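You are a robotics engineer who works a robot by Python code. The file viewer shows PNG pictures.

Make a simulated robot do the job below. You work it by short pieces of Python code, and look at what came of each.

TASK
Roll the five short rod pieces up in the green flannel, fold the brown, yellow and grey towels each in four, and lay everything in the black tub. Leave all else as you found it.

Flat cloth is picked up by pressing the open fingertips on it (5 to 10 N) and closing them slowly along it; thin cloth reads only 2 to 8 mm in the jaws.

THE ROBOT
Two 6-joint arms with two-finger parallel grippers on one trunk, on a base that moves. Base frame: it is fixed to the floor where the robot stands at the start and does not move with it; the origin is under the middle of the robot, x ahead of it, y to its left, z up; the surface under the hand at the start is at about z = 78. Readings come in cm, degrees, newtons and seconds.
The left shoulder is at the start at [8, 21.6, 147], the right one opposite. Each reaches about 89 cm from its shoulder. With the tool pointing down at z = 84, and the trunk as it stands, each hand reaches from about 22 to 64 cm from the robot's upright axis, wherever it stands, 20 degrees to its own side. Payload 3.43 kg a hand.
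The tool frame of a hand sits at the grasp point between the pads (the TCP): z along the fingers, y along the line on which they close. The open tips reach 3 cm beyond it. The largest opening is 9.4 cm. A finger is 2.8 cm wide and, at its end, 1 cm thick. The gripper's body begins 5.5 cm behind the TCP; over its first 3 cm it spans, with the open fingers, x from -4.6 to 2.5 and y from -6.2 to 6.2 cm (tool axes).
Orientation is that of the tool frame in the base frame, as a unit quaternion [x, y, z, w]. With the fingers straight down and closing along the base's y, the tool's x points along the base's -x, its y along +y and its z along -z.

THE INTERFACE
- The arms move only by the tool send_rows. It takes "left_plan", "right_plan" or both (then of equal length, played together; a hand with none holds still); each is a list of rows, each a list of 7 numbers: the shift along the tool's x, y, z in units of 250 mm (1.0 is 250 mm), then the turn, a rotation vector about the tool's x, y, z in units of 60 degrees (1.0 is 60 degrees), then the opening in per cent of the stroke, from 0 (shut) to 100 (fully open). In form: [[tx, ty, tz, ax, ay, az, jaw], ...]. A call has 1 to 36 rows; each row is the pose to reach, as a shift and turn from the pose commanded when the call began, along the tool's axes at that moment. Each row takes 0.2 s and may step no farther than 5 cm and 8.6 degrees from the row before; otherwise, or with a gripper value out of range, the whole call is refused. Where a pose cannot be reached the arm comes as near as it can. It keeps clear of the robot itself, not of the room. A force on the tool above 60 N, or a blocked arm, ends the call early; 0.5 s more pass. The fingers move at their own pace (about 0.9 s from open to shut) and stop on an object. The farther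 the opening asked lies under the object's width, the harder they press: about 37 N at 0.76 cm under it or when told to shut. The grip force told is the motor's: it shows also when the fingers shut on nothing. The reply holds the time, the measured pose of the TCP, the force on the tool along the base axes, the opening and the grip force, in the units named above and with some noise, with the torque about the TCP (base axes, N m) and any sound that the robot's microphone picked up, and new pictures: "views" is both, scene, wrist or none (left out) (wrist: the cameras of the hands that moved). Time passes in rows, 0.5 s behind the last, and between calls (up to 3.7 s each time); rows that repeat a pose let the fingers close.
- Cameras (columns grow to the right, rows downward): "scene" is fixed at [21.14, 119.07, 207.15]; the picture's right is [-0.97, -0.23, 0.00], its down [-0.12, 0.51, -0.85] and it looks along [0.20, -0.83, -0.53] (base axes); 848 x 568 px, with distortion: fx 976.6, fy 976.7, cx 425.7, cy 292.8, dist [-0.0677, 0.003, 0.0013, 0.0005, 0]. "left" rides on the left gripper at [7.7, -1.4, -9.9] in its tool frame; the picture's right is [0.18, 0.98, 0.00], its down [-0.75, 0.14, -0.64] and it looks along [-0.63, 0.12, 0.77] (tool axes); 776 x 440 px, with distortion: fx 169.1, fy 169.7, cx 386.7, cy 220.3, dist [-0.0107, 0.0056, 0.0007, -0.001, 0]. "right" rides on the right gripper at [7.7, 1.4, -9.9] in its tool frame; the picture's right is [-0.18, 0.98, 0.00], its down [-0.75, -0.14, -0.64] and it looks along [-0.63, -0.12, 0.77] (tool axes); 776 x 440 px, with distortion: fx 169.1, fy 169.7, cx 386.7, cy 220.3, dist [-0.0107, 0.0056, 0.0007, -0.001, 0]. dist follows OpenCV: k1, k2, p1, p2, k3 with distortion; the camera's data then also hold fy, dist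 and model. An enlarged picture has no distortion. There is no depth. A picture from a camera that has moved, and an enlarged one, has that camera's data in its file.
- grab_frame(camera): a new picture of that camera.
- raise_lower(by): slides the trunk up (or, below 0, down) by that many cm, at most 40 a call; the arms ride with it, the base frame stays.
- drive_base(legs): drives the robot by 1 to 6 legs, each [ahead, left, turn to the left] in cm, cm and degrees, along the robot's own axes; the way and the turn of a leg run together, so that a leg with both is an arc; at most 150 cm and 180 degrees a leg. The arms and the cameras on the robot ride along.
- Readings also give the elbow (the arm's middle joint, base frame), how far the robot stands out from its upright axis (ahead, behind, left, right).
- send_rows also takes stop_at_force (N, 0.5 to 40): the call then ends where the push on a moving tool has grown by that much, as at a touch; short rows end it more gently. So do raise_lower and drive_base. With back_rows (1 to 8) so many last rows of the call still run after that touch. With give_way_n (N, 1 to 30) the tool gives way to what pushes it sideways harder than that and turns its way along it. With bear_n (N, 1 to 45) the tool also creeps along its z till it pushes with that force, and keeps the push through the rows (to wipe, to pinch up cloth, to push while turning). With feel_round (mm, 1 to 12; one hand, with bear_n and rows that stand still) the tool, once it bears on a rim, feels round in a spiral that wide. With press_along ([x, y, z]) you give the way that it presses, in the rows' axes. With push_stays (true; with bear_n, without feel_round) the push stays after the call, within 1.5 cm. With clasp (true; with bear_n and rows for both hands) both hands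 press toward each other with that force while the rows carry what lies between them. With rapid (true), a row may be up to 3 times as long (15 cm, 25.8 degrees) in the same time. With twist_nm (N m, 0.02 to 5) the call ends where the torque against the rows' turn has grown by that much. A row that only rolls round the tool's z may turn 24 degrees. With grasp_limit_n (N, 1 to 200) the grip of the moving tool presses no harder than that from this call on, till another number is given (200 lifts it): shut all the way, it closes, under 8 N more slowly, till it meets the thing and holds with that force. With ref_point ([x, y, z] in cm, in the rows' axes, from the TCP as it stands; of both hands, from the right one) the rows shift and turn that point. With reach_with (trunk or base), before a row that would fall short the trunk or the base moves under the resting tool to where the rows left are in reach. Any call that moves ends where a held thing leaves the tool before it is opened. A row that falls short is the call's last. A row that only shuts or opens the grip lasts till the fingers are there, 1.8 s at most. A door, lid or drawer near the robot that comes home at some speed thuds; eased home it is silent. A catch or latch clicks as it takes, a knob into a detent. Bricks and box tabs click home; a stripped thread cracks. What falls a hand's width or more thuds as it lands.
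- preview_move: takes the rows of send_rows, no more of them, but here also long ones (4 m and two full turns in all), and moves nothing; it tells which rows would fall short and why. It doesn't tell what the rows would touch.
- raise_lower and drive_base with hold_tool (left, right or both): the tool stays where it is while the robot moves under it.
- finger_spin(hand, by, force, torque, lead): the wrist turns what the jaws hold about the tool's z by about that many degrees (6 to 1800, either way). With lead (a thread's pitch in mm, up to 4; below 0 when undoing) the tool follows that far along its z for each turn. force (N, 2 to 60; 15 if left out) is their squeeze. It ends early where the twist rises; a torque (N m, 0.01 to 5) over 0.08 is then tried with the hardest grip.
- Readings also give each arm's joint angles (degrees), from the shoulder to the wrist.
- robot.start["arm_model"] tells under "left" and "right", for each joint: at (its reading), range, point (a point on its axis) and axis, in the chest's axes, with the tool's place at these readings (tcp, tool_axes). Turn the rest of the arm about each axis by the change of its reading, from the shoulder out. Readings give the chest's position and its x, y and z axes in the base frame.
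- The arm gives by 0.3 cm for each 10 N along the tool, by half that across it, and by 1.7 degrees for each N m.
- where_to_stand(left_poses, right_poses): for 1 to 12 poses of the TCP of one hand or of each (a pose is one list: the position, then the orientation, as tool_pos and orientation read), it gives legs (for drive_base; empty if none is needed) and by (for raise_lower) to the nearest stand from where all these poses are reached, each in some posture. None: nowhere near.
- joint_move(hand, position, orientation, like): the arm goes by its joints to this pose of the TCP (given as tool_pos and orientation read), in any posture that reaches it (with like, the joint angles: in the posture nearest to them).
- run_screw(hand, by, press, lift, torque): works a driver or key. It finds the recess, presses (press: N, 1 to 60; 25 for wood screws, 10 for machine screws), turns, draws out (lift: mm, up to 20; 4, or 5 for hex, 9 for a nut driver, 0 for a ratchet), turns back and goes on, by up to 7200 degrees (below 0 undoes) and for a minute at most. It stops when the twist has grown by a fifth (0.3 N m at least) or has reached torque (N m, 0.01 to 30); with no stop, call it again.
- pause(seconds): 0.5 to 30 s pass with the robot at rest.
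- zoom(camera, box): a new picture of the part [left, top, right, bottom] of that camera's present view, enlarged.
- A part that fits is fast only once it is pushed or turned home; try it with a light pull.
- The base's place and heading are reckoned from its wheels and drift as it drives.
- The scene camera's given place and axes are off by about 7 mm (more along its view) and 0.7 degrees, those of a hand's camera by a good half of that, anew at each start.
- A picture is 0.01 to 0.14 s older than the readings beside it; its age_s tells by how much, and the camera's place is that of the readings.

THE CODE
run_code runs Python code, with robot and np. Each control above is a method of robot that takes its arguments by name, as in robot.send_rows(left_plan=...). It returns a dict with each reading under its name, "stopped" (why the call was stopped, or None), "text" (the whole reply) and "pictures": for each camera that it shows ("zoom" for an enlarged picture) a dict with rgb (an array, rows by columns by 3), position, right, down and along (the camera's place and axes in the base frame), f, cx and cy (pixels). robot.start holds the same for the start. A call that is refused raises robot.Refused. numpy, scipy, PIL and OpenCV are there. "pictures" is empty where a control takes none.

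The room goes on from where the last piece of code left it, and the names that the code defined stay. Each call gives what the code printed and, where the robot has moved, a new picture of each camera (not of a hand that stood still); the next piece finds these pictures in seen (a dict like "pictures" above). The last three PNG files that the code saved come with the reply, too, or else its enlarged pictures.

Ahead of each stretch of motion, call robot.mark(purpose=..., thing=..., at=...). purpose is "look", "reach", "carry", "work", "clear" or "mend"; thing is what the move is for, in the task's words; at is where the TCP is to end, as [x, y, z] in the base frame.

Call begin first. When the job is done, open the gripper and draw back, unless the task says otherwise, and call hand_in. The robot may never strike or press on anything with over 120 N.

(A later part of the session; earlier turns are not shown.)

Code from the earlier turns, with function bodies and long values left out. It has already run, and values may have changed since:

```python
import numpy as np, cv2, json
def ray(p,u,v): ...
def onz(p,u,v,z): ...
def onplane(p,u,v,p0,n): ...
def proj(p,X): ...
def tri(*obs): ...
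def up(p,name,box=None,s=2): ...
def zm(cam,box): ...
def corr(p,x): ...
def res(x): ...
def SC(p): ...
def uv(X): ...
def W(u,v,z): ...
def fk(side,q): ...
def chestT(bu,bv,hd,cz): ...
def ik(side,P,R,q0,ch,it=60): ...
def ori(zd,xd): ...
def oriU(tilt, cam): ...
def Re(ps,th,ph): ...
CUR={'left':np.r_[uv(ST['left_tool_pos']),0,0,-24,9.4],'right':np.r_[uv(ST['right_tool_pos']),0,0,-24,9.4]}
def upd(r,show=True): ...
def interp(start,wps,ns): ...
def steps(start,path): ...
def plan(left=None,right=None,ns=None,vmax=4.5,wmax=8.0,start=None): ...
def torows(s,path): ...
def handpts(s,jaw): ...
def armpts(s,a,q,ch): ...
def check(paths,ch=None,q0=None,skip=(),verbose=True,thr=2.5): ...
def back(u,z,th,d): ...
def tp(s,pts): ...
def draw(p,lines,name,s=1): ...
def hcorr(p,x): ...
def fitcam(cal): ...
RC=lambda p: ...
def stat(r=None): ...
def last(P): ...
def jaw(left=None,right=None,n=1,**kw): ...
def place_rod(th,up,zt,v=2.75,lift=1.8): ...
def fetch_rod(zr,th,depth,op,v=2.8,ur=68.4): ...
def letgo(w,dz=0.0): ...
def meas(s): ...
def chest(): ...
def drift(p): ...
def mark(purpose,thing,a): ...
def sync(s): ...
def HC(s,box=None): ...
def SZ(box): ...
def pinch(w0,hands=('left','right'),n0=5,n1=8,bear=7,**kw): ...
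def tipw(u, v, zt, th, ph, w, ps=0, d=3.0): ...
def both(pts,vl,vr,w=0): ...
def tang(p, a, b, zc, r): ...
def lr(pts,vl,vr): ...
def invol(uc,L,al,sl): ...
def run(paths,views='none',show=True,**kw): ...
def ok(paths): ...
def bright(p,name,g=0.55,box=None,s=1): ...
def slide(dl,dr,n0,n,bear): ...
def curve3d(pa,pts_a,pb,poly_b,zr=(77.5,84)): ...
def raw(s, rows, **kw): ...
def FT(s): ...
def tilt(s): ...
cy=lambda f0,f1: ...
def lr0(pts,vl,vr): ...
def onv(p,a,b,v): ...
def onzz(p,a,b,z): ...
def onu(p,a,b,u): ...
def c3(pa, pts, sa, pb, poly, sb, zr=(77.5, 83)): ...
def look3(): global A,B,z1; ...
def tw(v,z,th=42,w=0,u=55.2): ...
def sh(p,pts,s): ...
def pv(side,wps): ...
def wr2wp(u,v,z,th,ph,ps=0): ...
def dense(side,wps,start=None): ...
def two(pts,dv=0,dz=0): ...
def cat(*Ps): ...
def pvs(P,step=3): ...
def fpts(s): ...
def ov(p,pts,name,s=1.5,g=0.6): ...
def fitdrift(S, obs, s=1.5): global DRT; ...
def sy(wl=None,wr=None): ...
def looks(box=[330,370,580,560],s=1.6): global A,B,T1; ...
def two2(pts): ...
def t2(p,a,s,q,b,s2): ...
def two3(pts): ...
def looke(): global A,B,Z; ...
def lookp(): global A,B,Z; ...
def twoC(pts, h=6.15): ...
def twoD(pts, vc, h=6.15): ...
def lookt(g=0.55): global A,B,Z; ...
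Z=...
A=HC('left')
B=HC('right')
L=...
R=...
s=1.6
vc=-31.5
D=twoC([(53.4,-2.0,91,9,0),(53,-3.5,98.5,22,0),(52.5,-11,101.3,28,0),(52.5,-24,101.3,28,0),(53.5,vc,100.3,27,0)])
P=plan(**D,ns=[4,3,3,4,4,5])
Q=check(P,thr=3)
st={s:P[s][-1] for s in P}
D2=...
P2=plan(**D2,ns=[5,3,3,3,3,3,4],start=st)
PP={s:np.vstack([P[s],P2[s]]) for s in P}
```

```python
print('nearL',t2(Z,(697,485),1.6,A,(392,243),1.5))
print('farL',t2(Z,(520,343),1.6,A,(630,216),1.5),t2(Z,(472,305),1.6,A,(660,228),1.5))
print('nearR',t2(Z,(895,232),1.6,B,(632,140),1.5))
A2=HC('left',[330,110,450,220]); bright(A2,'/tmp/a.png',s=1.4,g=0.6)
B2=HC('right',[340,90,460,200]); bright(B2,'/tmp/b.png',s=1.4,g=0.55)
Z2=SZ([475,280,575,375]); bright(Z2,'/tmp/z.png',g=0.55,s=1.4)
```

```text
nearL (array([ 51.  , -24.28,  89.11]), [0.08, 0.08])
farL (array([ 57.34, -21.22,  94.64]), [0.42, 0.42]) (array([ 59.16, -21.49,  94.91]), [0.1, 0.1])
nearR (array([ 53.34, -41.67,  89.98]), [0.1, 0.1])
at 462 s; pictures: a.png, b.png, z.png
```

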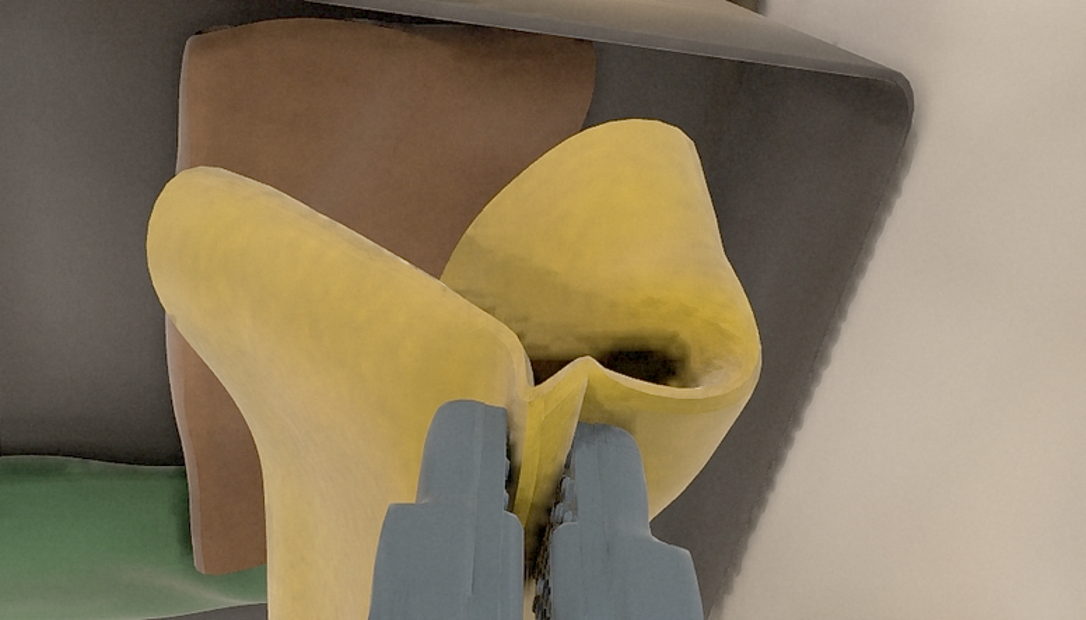

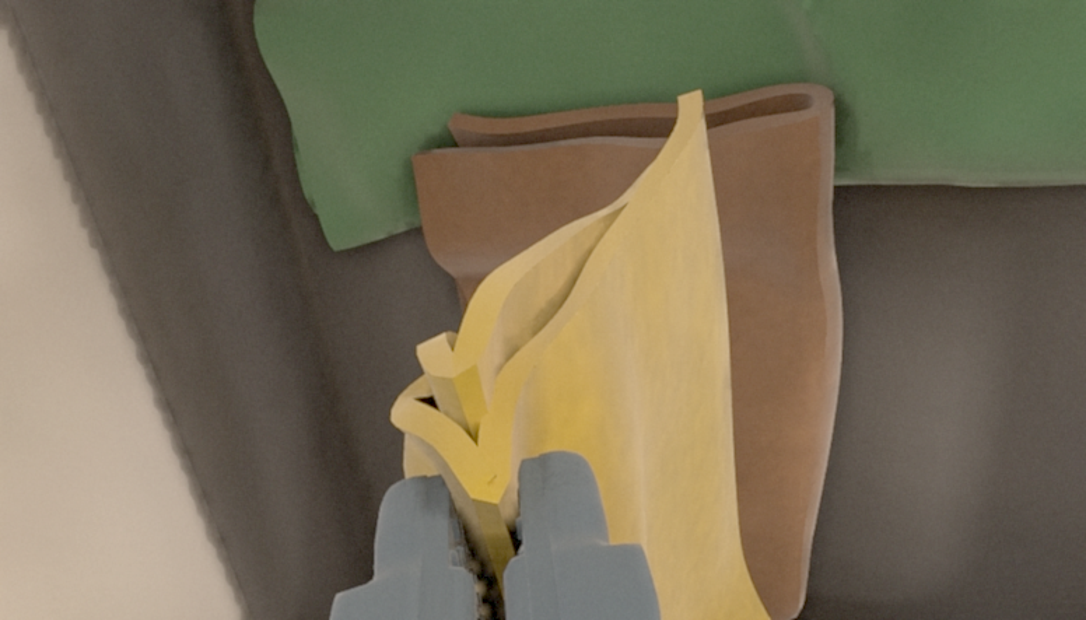

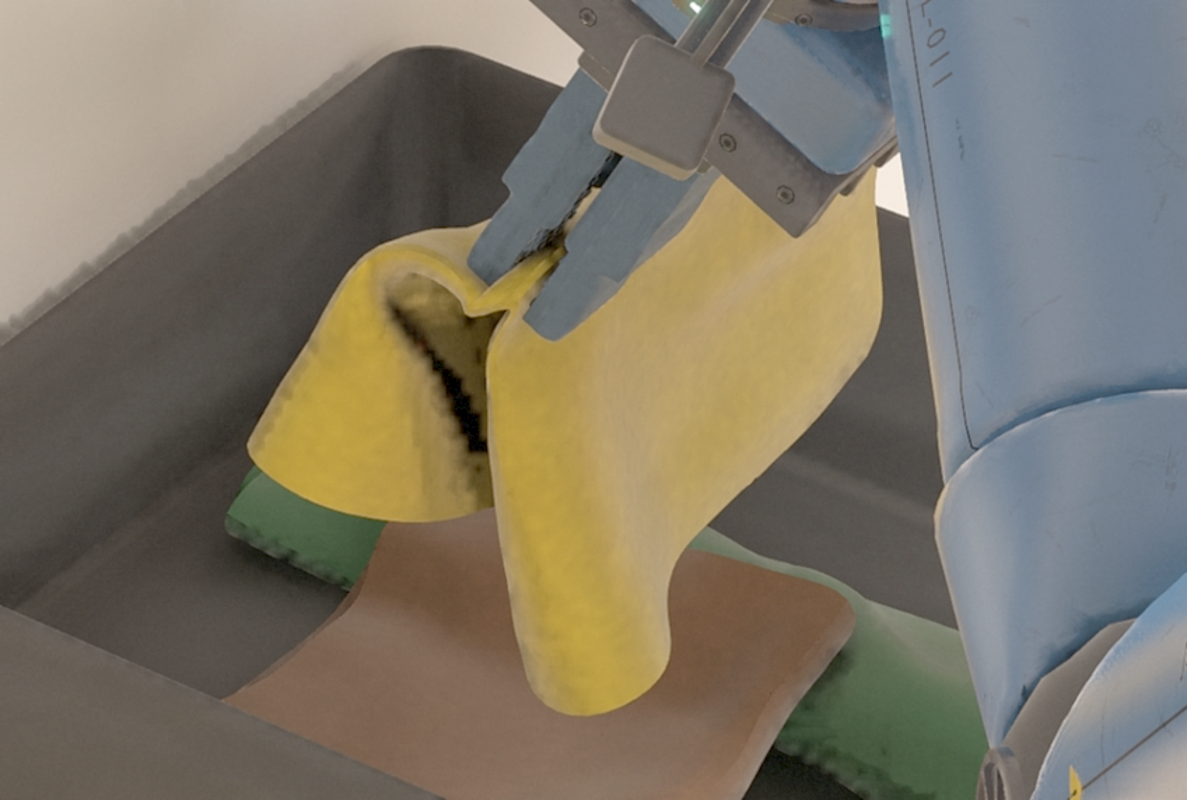

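```python
sy(0,0)
vc=-31.9
D2=twoD([(55.3,93.3,94.3,25,0),(53,90.3,91.2,22,0),(49.8,87.3,88.2,18,0),(46.6,84.4,85.4,13,0)],vc)
P=plan(**D2,ns=[5,3,3,4]); check(P,thr=3)
if ok(P):
    mark('carry','yellow towel',P['left'][-1])
    r=run(P); lookt()
```

```text
left 15 rows; ik err 0.01 @ 0 qmin [-52.  31.  62. -20. -96. -45.] qmax [-49.  37.  78. -10. -85. -38.] dq 4.0 {}
right 15 rows; ik err 0.01 @ 13 qmin [  17.    0.  108.    4. -104. -108.] qmax [  19.   10.  119.    8.  -95. -104.] dq 3.0 {}
 arm gap 3.1 @ 9
t 465.8 stopped: None 
  l [ 45.91 -25.68  87.28   0.54  13.09  90.47] w 0.78 gf 33.8 F [ 1.  -1.3  2. ] q [-52.  31.  62. -10. -86. -38.]
  r [ 45.88 -37.93  88.36   0.03  13.13 -89.95] w 0.78 gf 28.8 F [0.4 0.2 0.6] q [  19.    0.  108.    4.  -96. -108.]
at 466 s; pictures: scene, right, left, a.png, b.png, z.png
```

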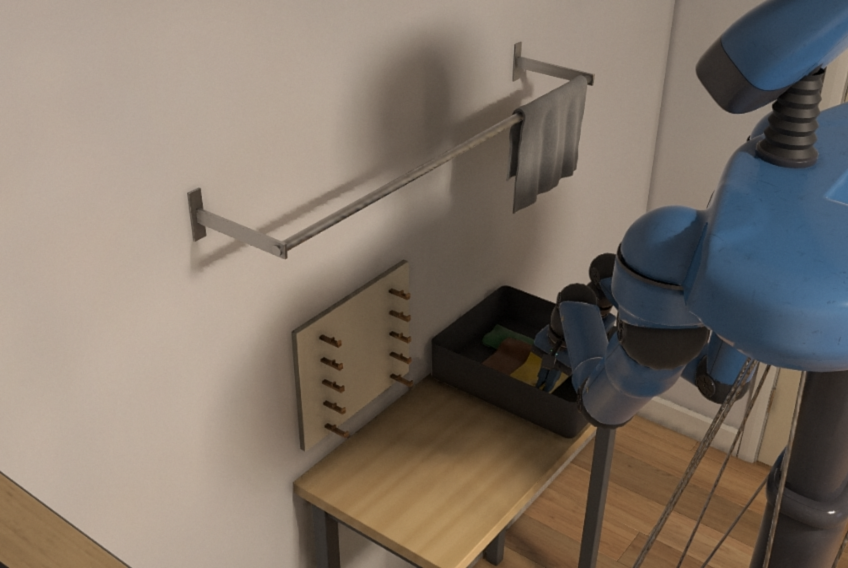

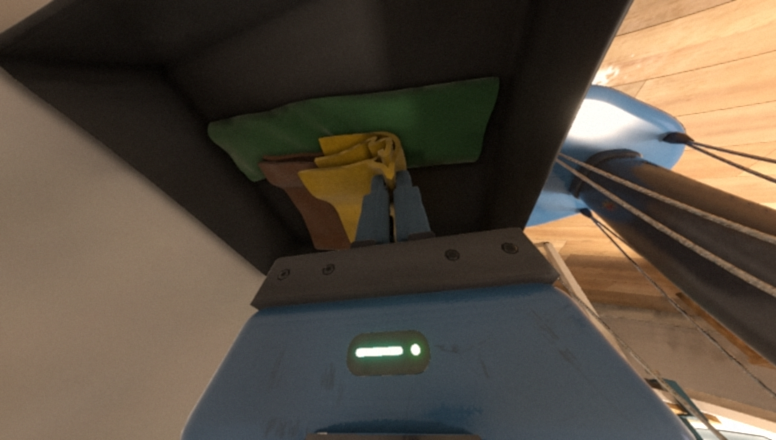

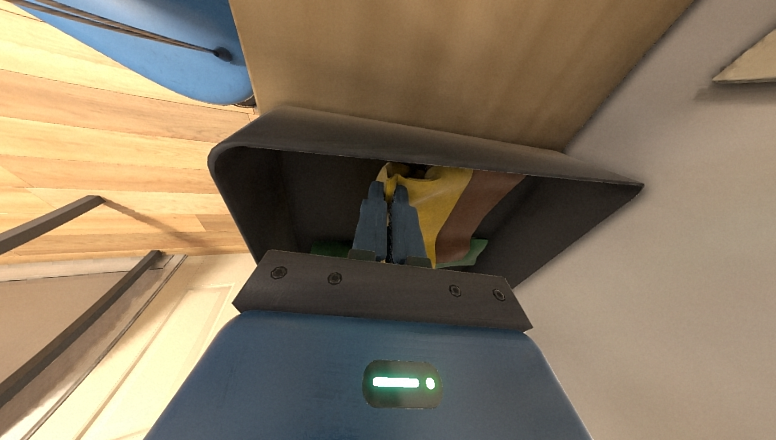

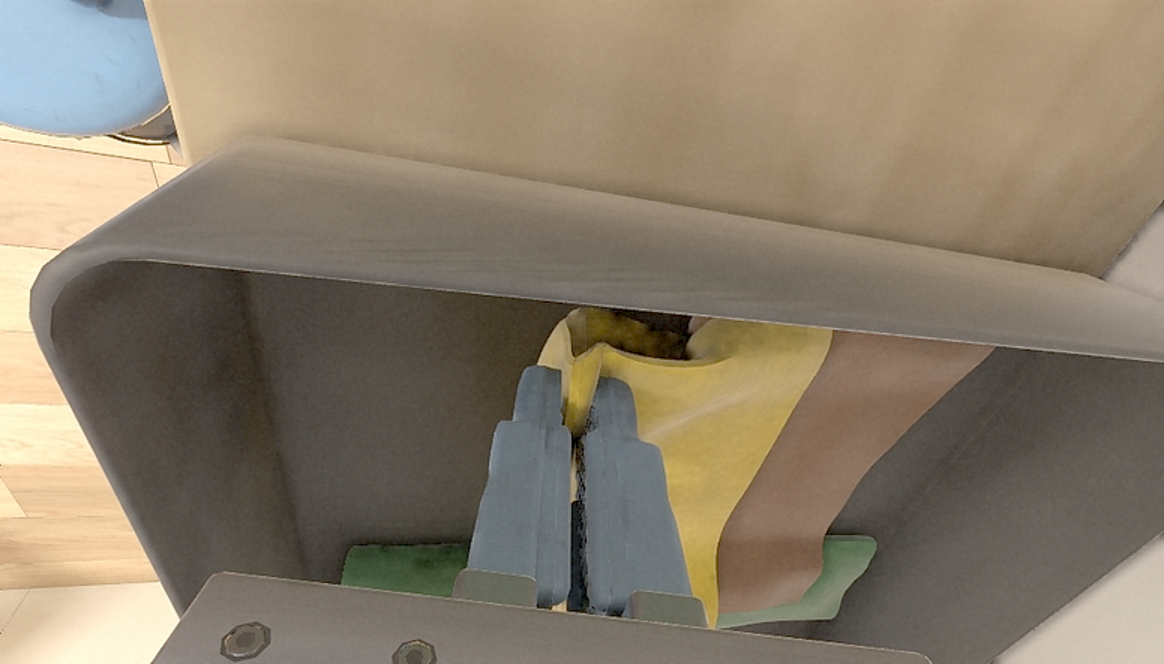

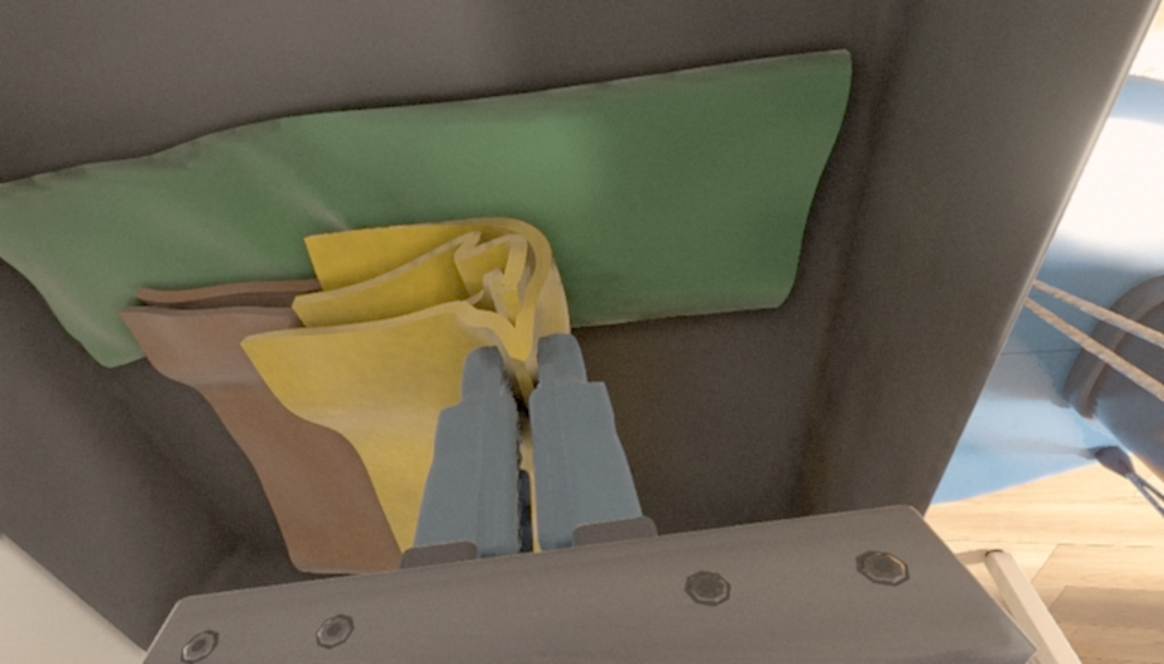

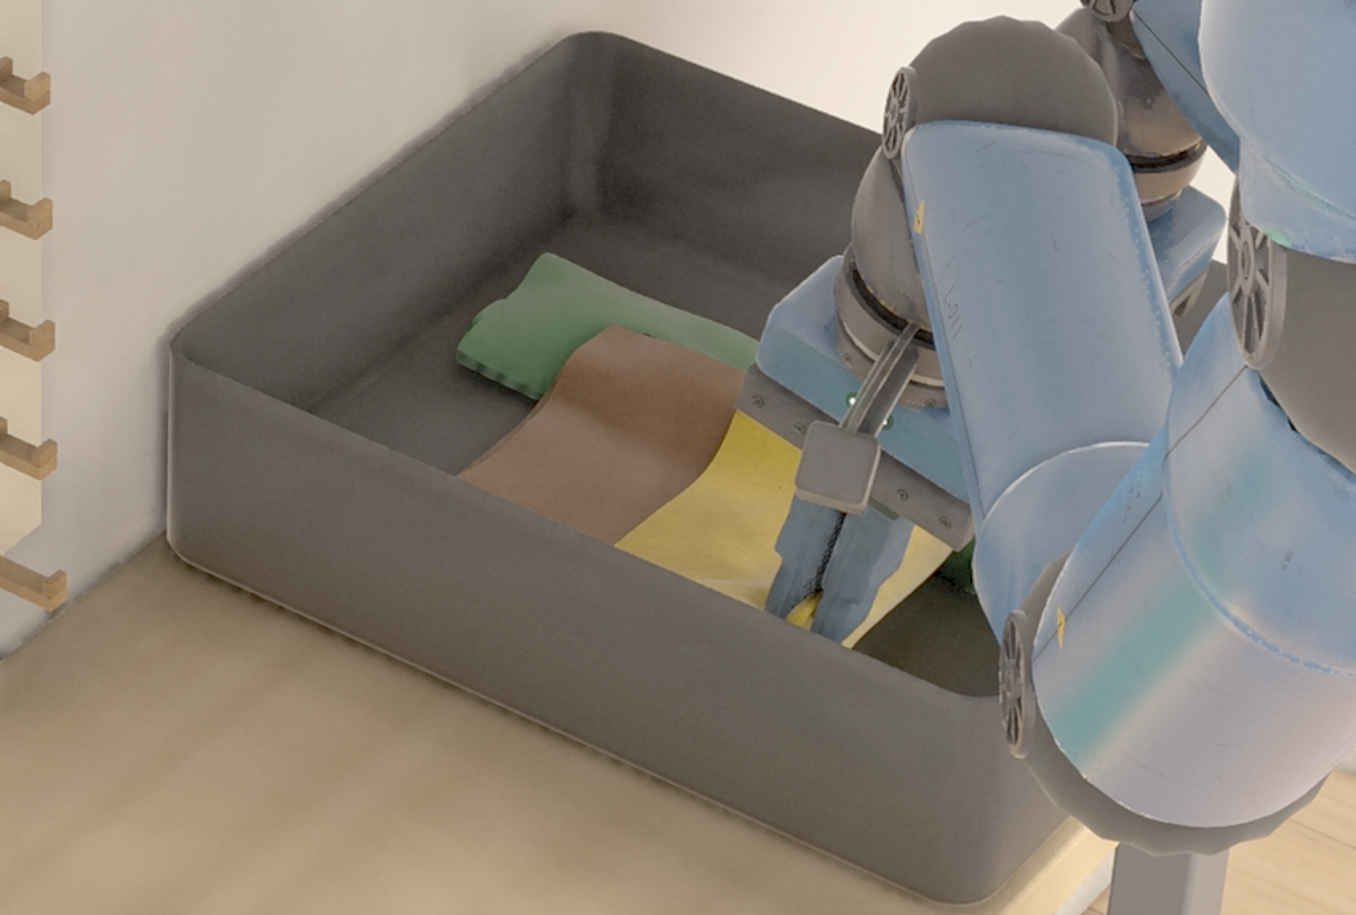

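```python
sy(0,0)
D2=twoD([(44.0,82.8,83.8,9,0),(42.6,81.5,82.8,5,0)],vc)
P=plan(**D2,ns=[4,4]); check(P,thr=3)
if ok(P):
    r=run(P,stop_at_force=8); lookt()
    B2=HC('right',[290,110,430,230]); bright(B2,'/tmp/b.png',s=1.4,g=0.5)
```

```text
left 8 rows; ik err 0.01 @ 2 qmin [-53.  30.  59. -10. -87. -38.] qmax [-52.  31.  62.  -4. -86. -37.] dq 1.0 {'tubL': (2.6, 7, 55), 'tubN': (1.8, 7, 42)}
right 8 rows; ik err 0.01 @ 2 qmin [  19.   -1.  106.    2. -100. -109.] qmax [  20.   -0.  108.    4.  -96. -108.] dq 1.0 {'tubN': (2.9, 6, 12)}
 arm gap 3.1 @ 0
t 468.6 stopped: None 
  l [ 42.37 -25.75  84.52  -0.72   5.03  89.47] w 0.78 gf 33.8 F [ 0.8 -1.6  1.6] q [-52.  31.  59.  -4. -87. -38.]
  r [ 42.4  -38.01  85.79   0.1    4.8  -89.7 ] w 0.78 gf 28.5 F [1.6 0.4 0.6] q [  19.   -1.  106.    2. -100. -109.]
at 469 s; pictures: scene, right, left, a.png, z.png, b.png
```

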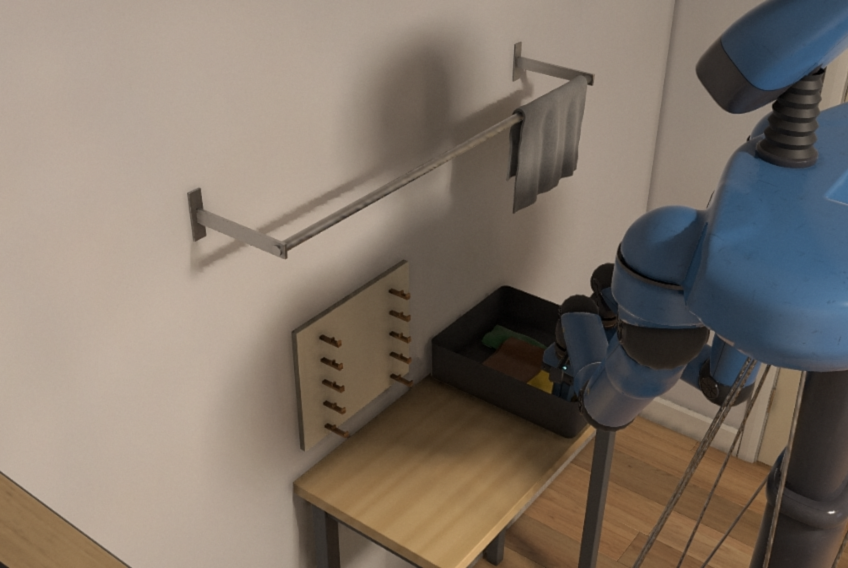

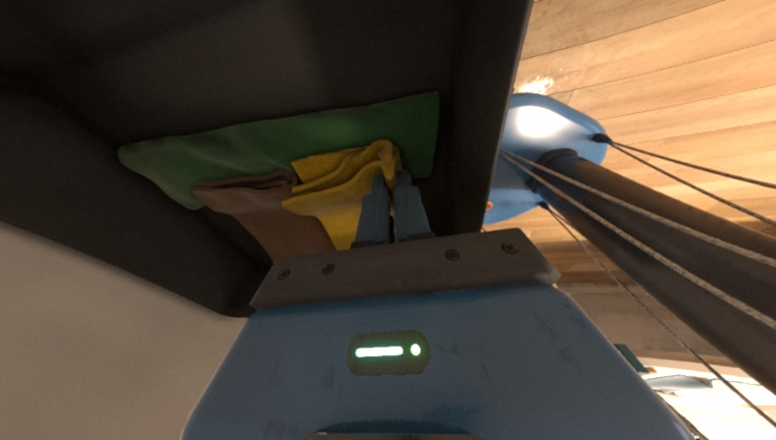

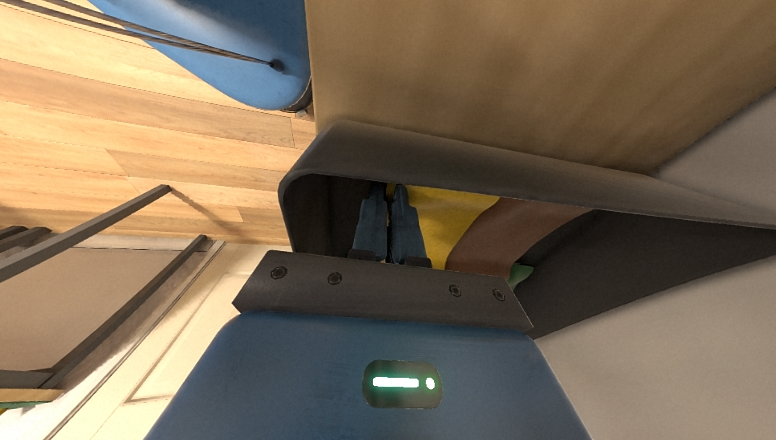

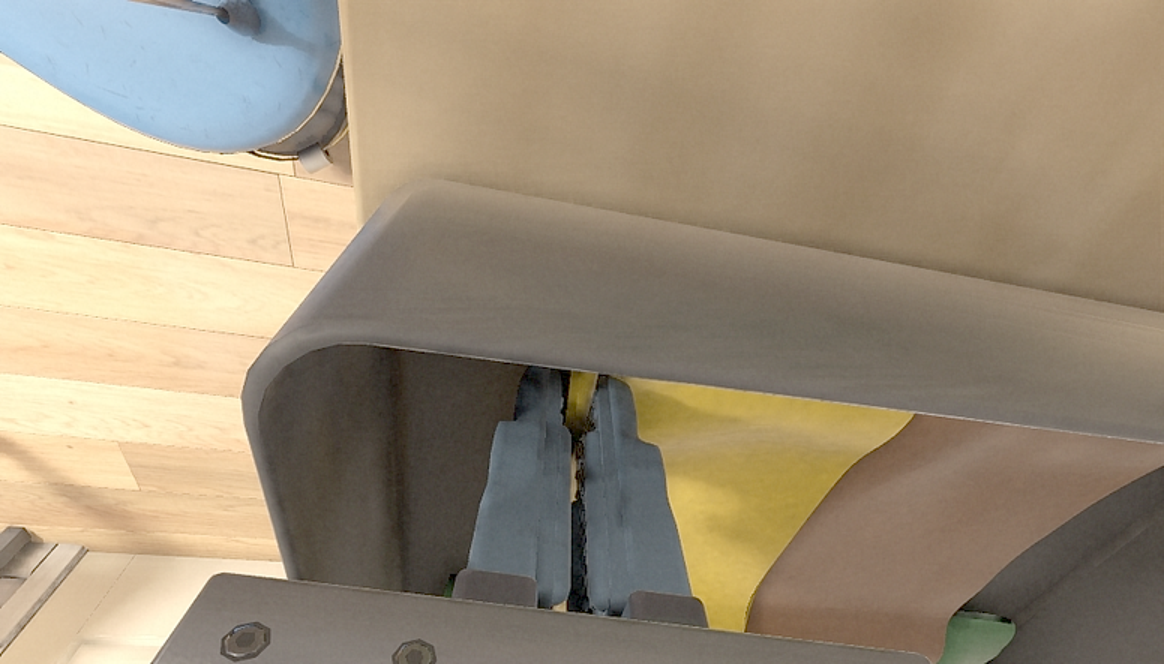

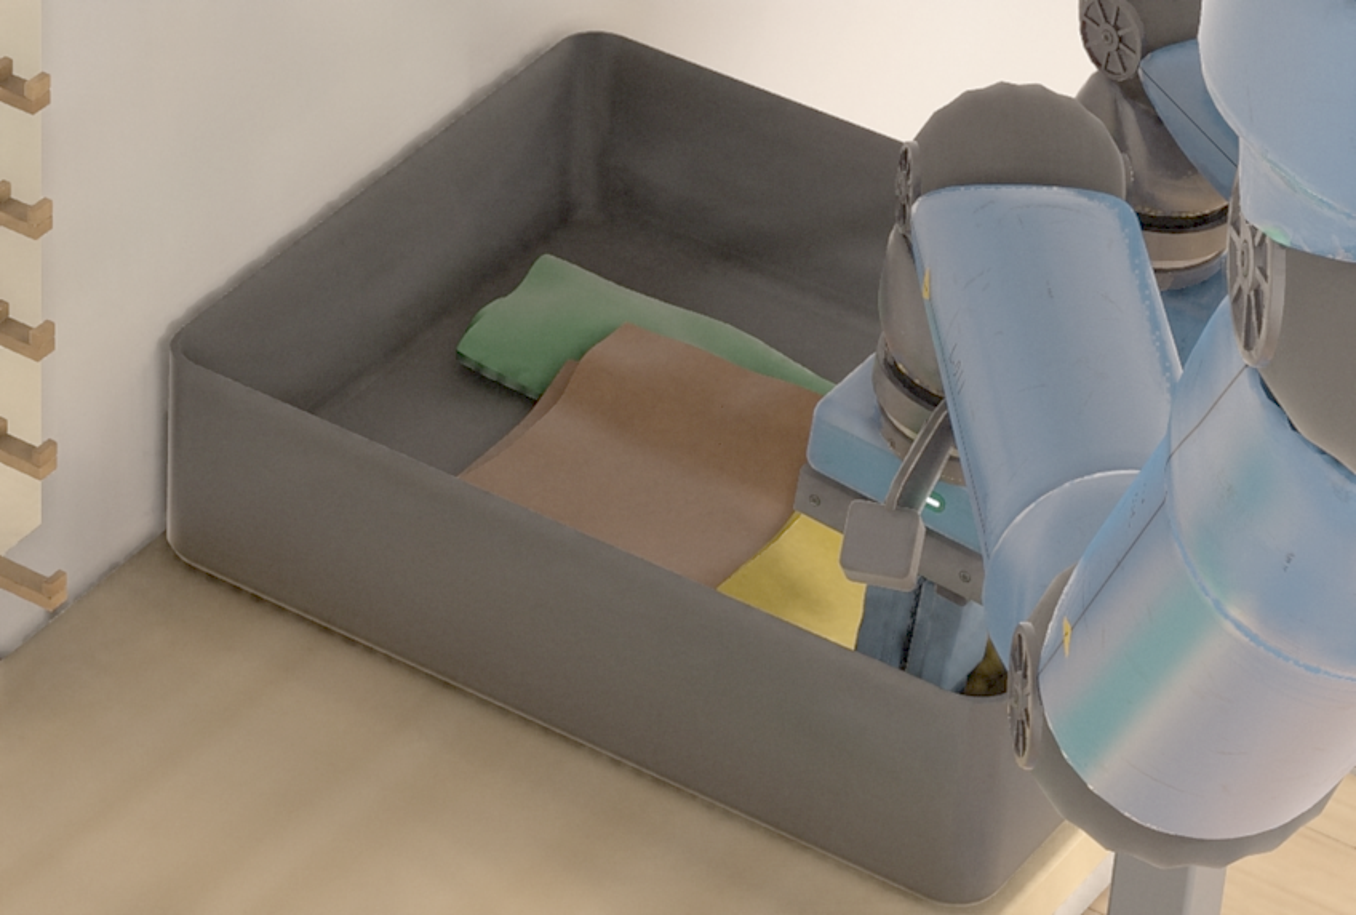

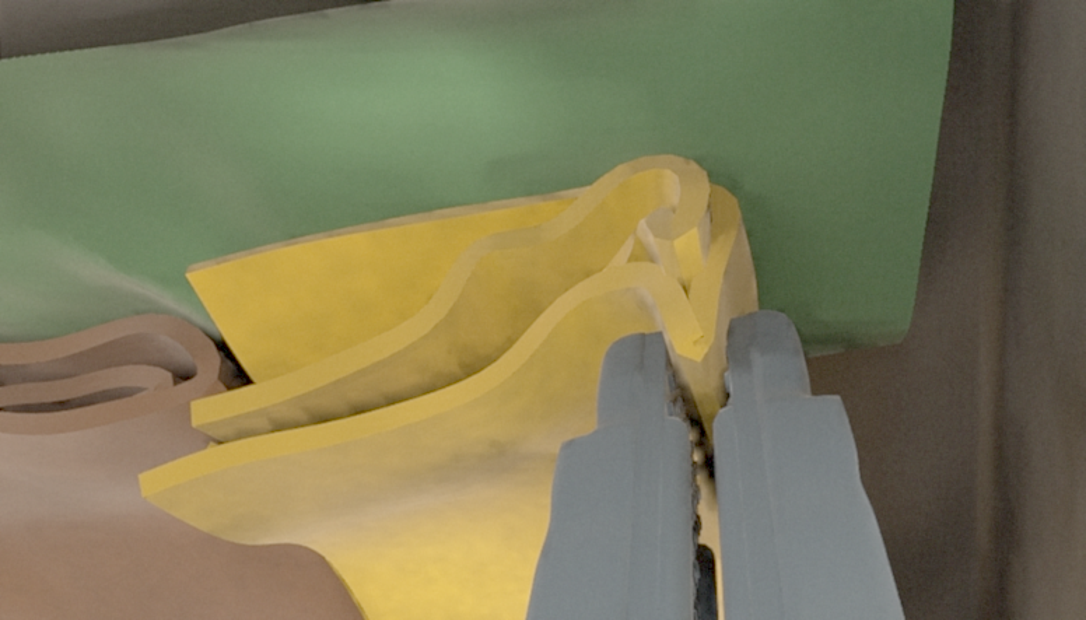

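```python
sy(0.8,0.8)
D=twoD([(42.6,81.4,82.7,3,2.1),(42.5,81.4,82.7,2,2.3),(41.5,81.7,83.0,0,2.3),(41.6,85.5,86.3,0,2.3),(45,91.5,91.8,12,2.8),(46.5,96,96,28,4.0)],vc)
P=plan(**D,ns=[2,2,3,3,3,4])
Q=check(P,thr=3)
if ok(P):
    mark('clear','yellow towel',P['left'][-1])
    r=run(P)
    A=HC('left',[230,70,480,270]); bright(A,'/tmp/a.png',s=1.7,g=0.45)
    B=HC('right',[300,70,550,270]); bright(B,'/tmp/b.png',s=1.7,g=0.45)
    Z=SZ([475,315,605,425]); bright(Z,'/tmp/z.png',g=0.45,s=1.6)
```

```text
left 17 rows; ik err 0.01 @ 7 qmin [-57.  27.  56. -23. -99. -39.] qmax [-52.  32.  86.   0. -87. -38.] dq 5.0 {'tubL': (2.6, 0, 55), 'tubN': (1.1, 6, 40)}
right 17 rows; ik err 0.01 @ 7 qmin [  19.   -3.  104.    0. -112. -109.] qmax [  23.    2.  128.   11.  -99. -108.] dq 3.0 {'tubN': (1.2, 6, 4)}
 arm gap 3.1 @ 16
t 472.5 stopped: None 
  l [ 45.07 -25.75  98.53  -0.28  27.58  89.71] w 3.85 gf 0.1 F [-0.1 -0.4  0.4] q [-57.  27.  86. -23. -97. -39.]
  r [ 45.05 -38.16  98.71  -0.07  28.21 -89.97] w 3.87 gf 0.0 F [-0.3 -2.8  0.3] q [  23.   -3.  128.   11.  -98. -109.]
at 472 s; pictures: scene, right, left, a.png, b.png, z.png
```

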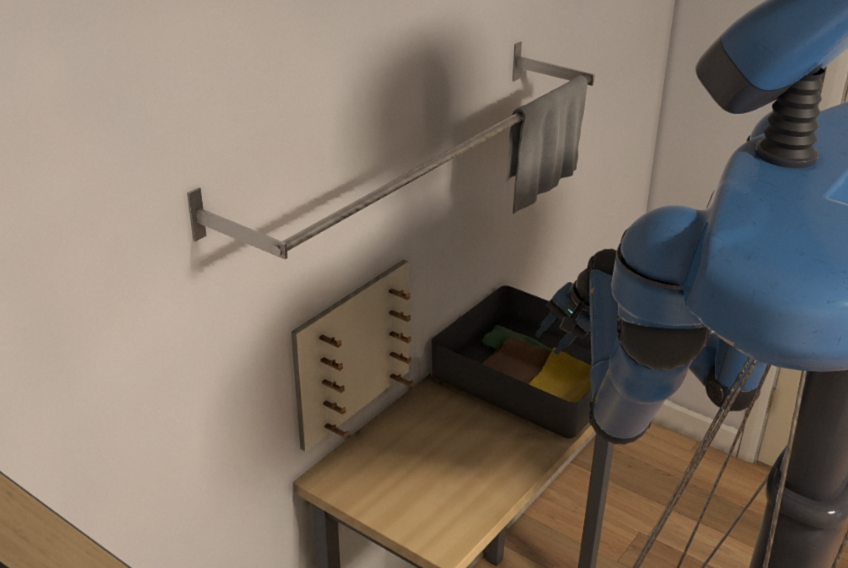

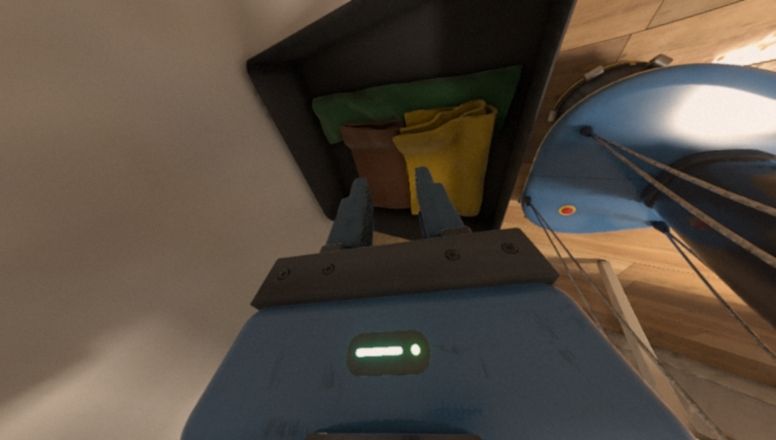

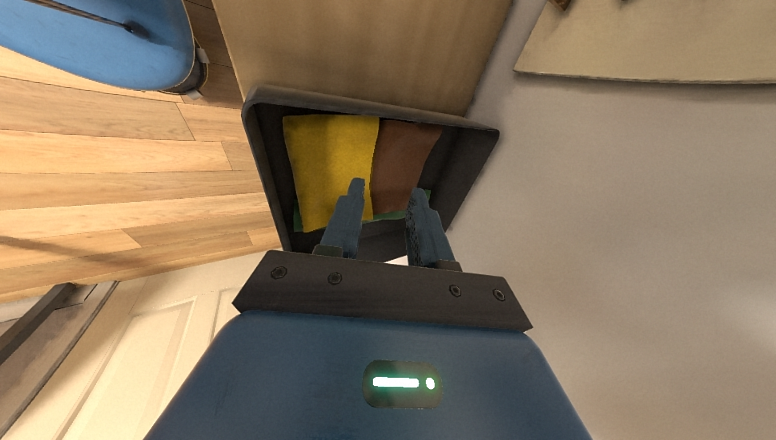

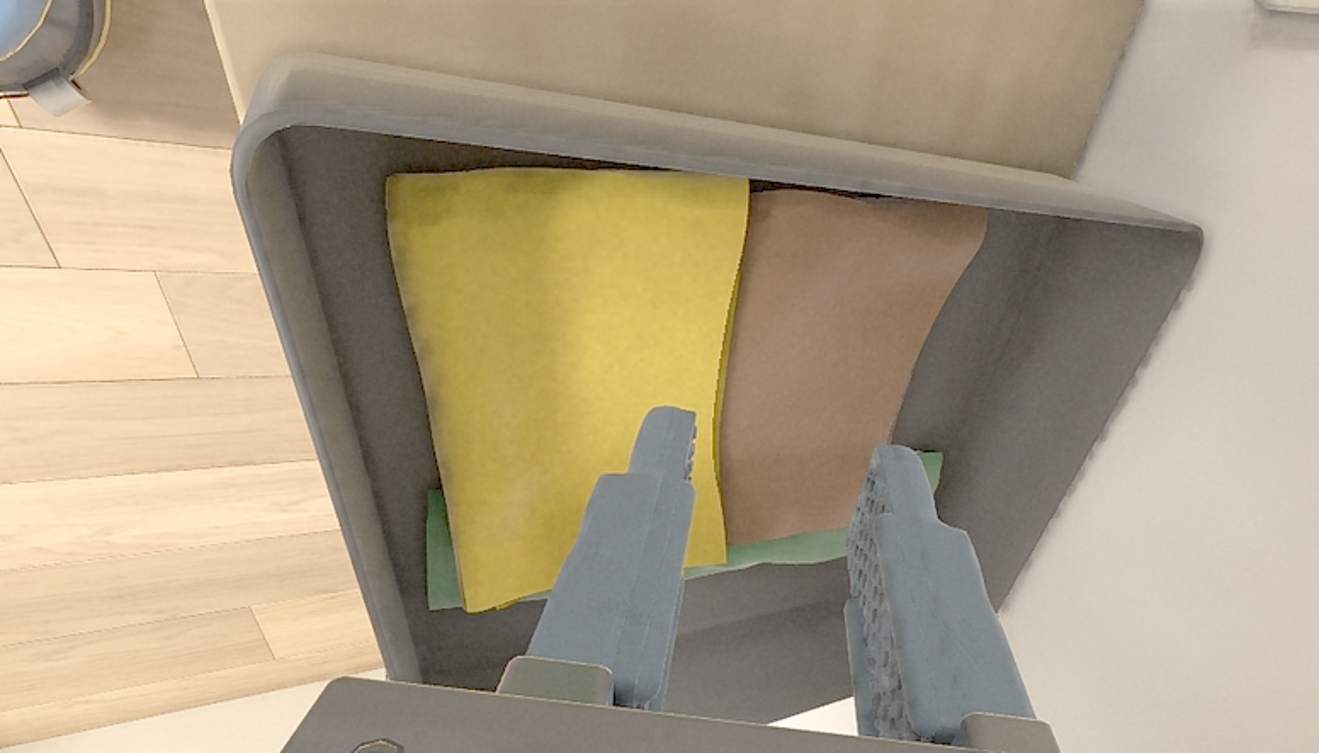

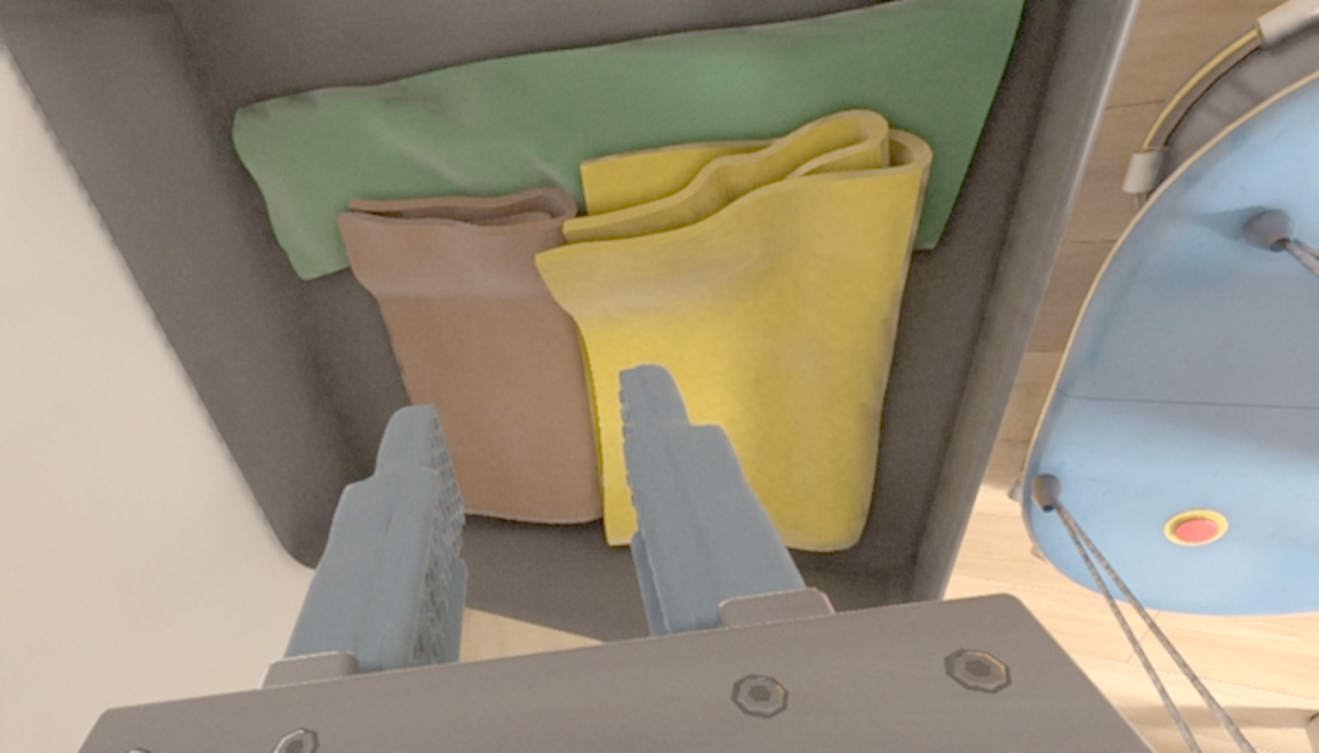

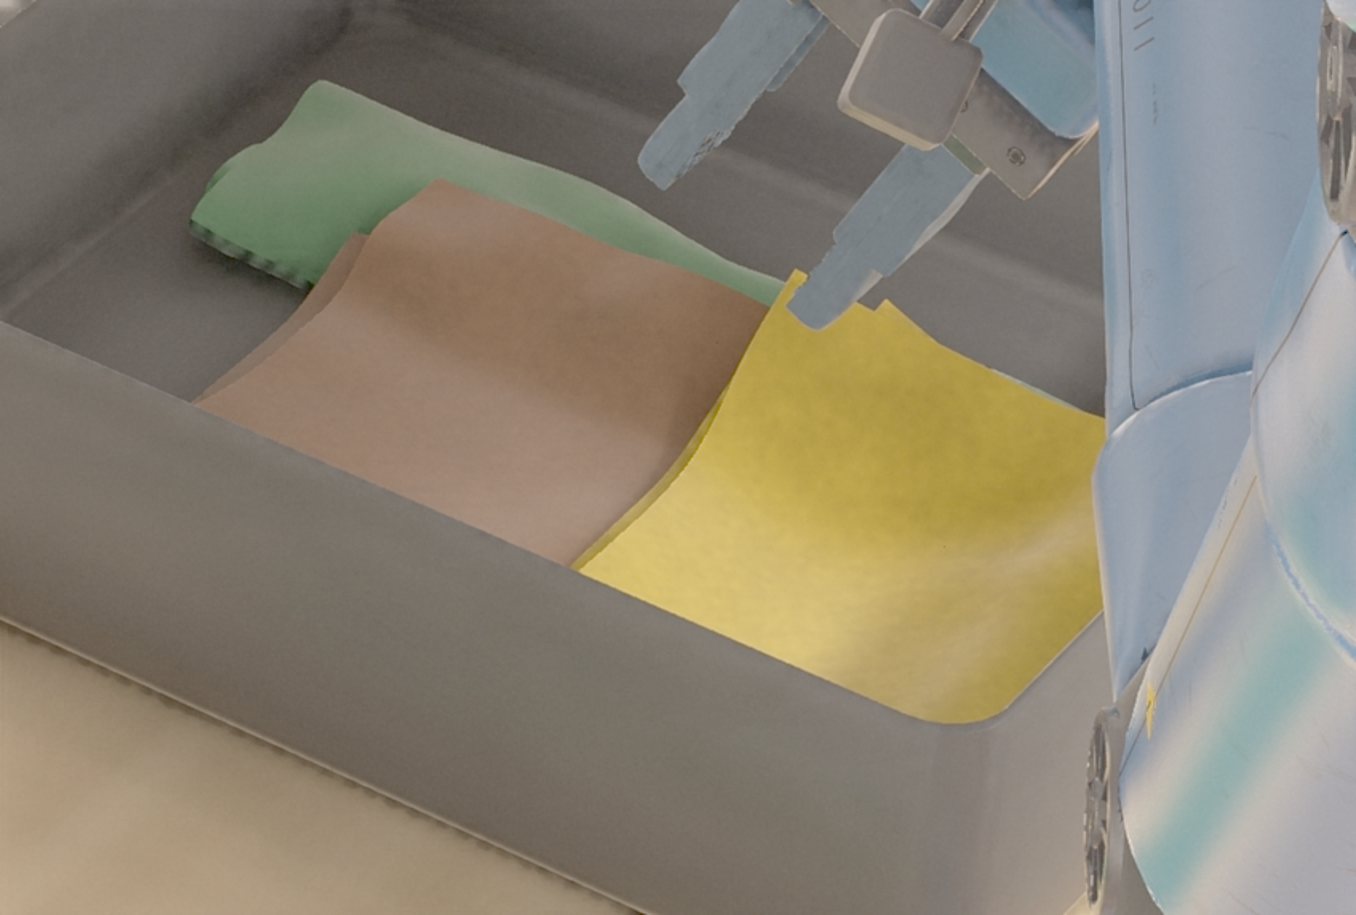

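```python
print('Y far hem',t2(A,(725,562),1.7,B,(537,260),1.7),'near hem',t2(A,(468,610),1.7,B,(925,165),1.7))
print('Y far L',t2(A,(748,180),1.7,B,(608,543),1.7),'near L',t2(A,(388,178),1.7,B,(858,543),1.7))
print('B far hem',t2(Z,(438,181),1.6,B,(339,218),1.7))
G=SZ([480,70,620,230]); bright(G,'/tmp/g.png',g=0.7,s=1.8)
sy(4,4)
vg=-35.7
D=two([(48,-33.5,102,58,4.5,7.8),(51,vg,118.3,135,5,9)])
P=plan(**D,ns=[4,10]); Q=check(P,thr=3); print(pvs(P,1)[0])
st={s:P[s][-1] for s in P}
D2=two([(55.6,vg,124.7,135,0,8.8),(51.5,-31.5,123,126,0,8.9),(49,-20,122.3,116,0,9.1),(48.3,-8,122,110,0,9.2),(46,-3,118,101,0,9.3),(44.3,-1.5,114,92,0,9.3)])
P2=plan(**D2,ns=[3,3,3,3,3,3],start=st); check(P2,q0={s:Q[s][-1] for s in Q},skip=('grey',),thr=3)
PP={s:np.vstack([P[s],P2[s]]) for s in P}; print(len(PP['left']),pvs(PP,1 if len(PP['left'])<=36 else 2)[0])
```

```text
Y far hem (array([ 51.81, -38.68,  85.07]), [0.1, 0.1]) near hem (array([ 39.94, -40.16,  83.55]), [0.13, 0.13])
Y far L (array([ 52.01, -22.38,  81.52]), [0.13, 0.13]) near L (array([ 39.81, -23.76,  80.15]), [0.02, 0.02])
B far hem (array([ 63.77, -40.1 ,  82.01]), [0.07, 0.07])
left 19 rows; ik err 0.01 @ 0 qmin [ -67.   18.   61. -140.  -96.  -39.] qmax [-57.  27.  93. -24. -64.  25.] dq 10.0 {}
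right 19 rows; ik err 17.09 @ 18 qmin [  24.  -17.  103.   12.  -97. -172.] qmax [  42.   -4.  133.  147.  -40. -109.] dq 14.0 {}
 arm gap 3.4 @ 0
left hand would fall short: row 2, 3, 4, 5, 6, 7, 8, 9, 10, 11, 12, 13, 14, 15, 16, 17, 18, 19 (row 2: the arm would meet the robot's body; short by 0.9 cm and 5.0 degrees; no clear posture reaches the last pose from here; it does with the base -7.1 cm ahead and -7.1 to the left; it does with the tool turned by [2.0, -13.0, -8.0] degrees about the base axes; with reach_with the robot looks for a place from which the rows are in reach)
right hand would fall short: row 8, 9, 10, 11, 12, 13, 14, 15, 16, 17, 18, 19 (row 8: the arm would meet the robot's body; short by 0.5 cm and 3.0 degrees; anoth
left 18 rows; ik err 0.0 @ 10 qmin [ -58.  -31.   63. -140.  -68.  -32.] qmax [-35.  30. 142. -65. -36.  25.] dq 10.0 {}
right 18 rows; ik err 16.8 @ 0 qmin [ -51.  -24.  104.   83.  -45. -172.] qmax [  33.    1.  138.  147.   54. -172.] dq 29.0 {}
 arm gap 6.4 @ 0
37 left hand would fall short: row 1, 2, 3, 4, 5, 6, 7, 8, 9, 10, 11, 12, 13, 14, 15, 16, 17, 18, 19 (row 1: the arm would meet the robot's body; short by 0.9 cm and 5.0 degrees; another posture of the arm reaches the last pose; with reach_with the robot looks for a place from which the rows are in reach)
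right hand would fall short: row 4, 5, 6, 7, 8, 9, 10, 11, 12, 13, 14, 15, 16, 17, 18, 19 (row 4: the arm would meet the robot's body; short by 0.6 cm and 3.0 degrees; the last pose is in reach with the trunk moved by -45.0 cm; with reach_with the robot looks for a place from which the rows are
at 472 s; pictures: scene, g.png
```

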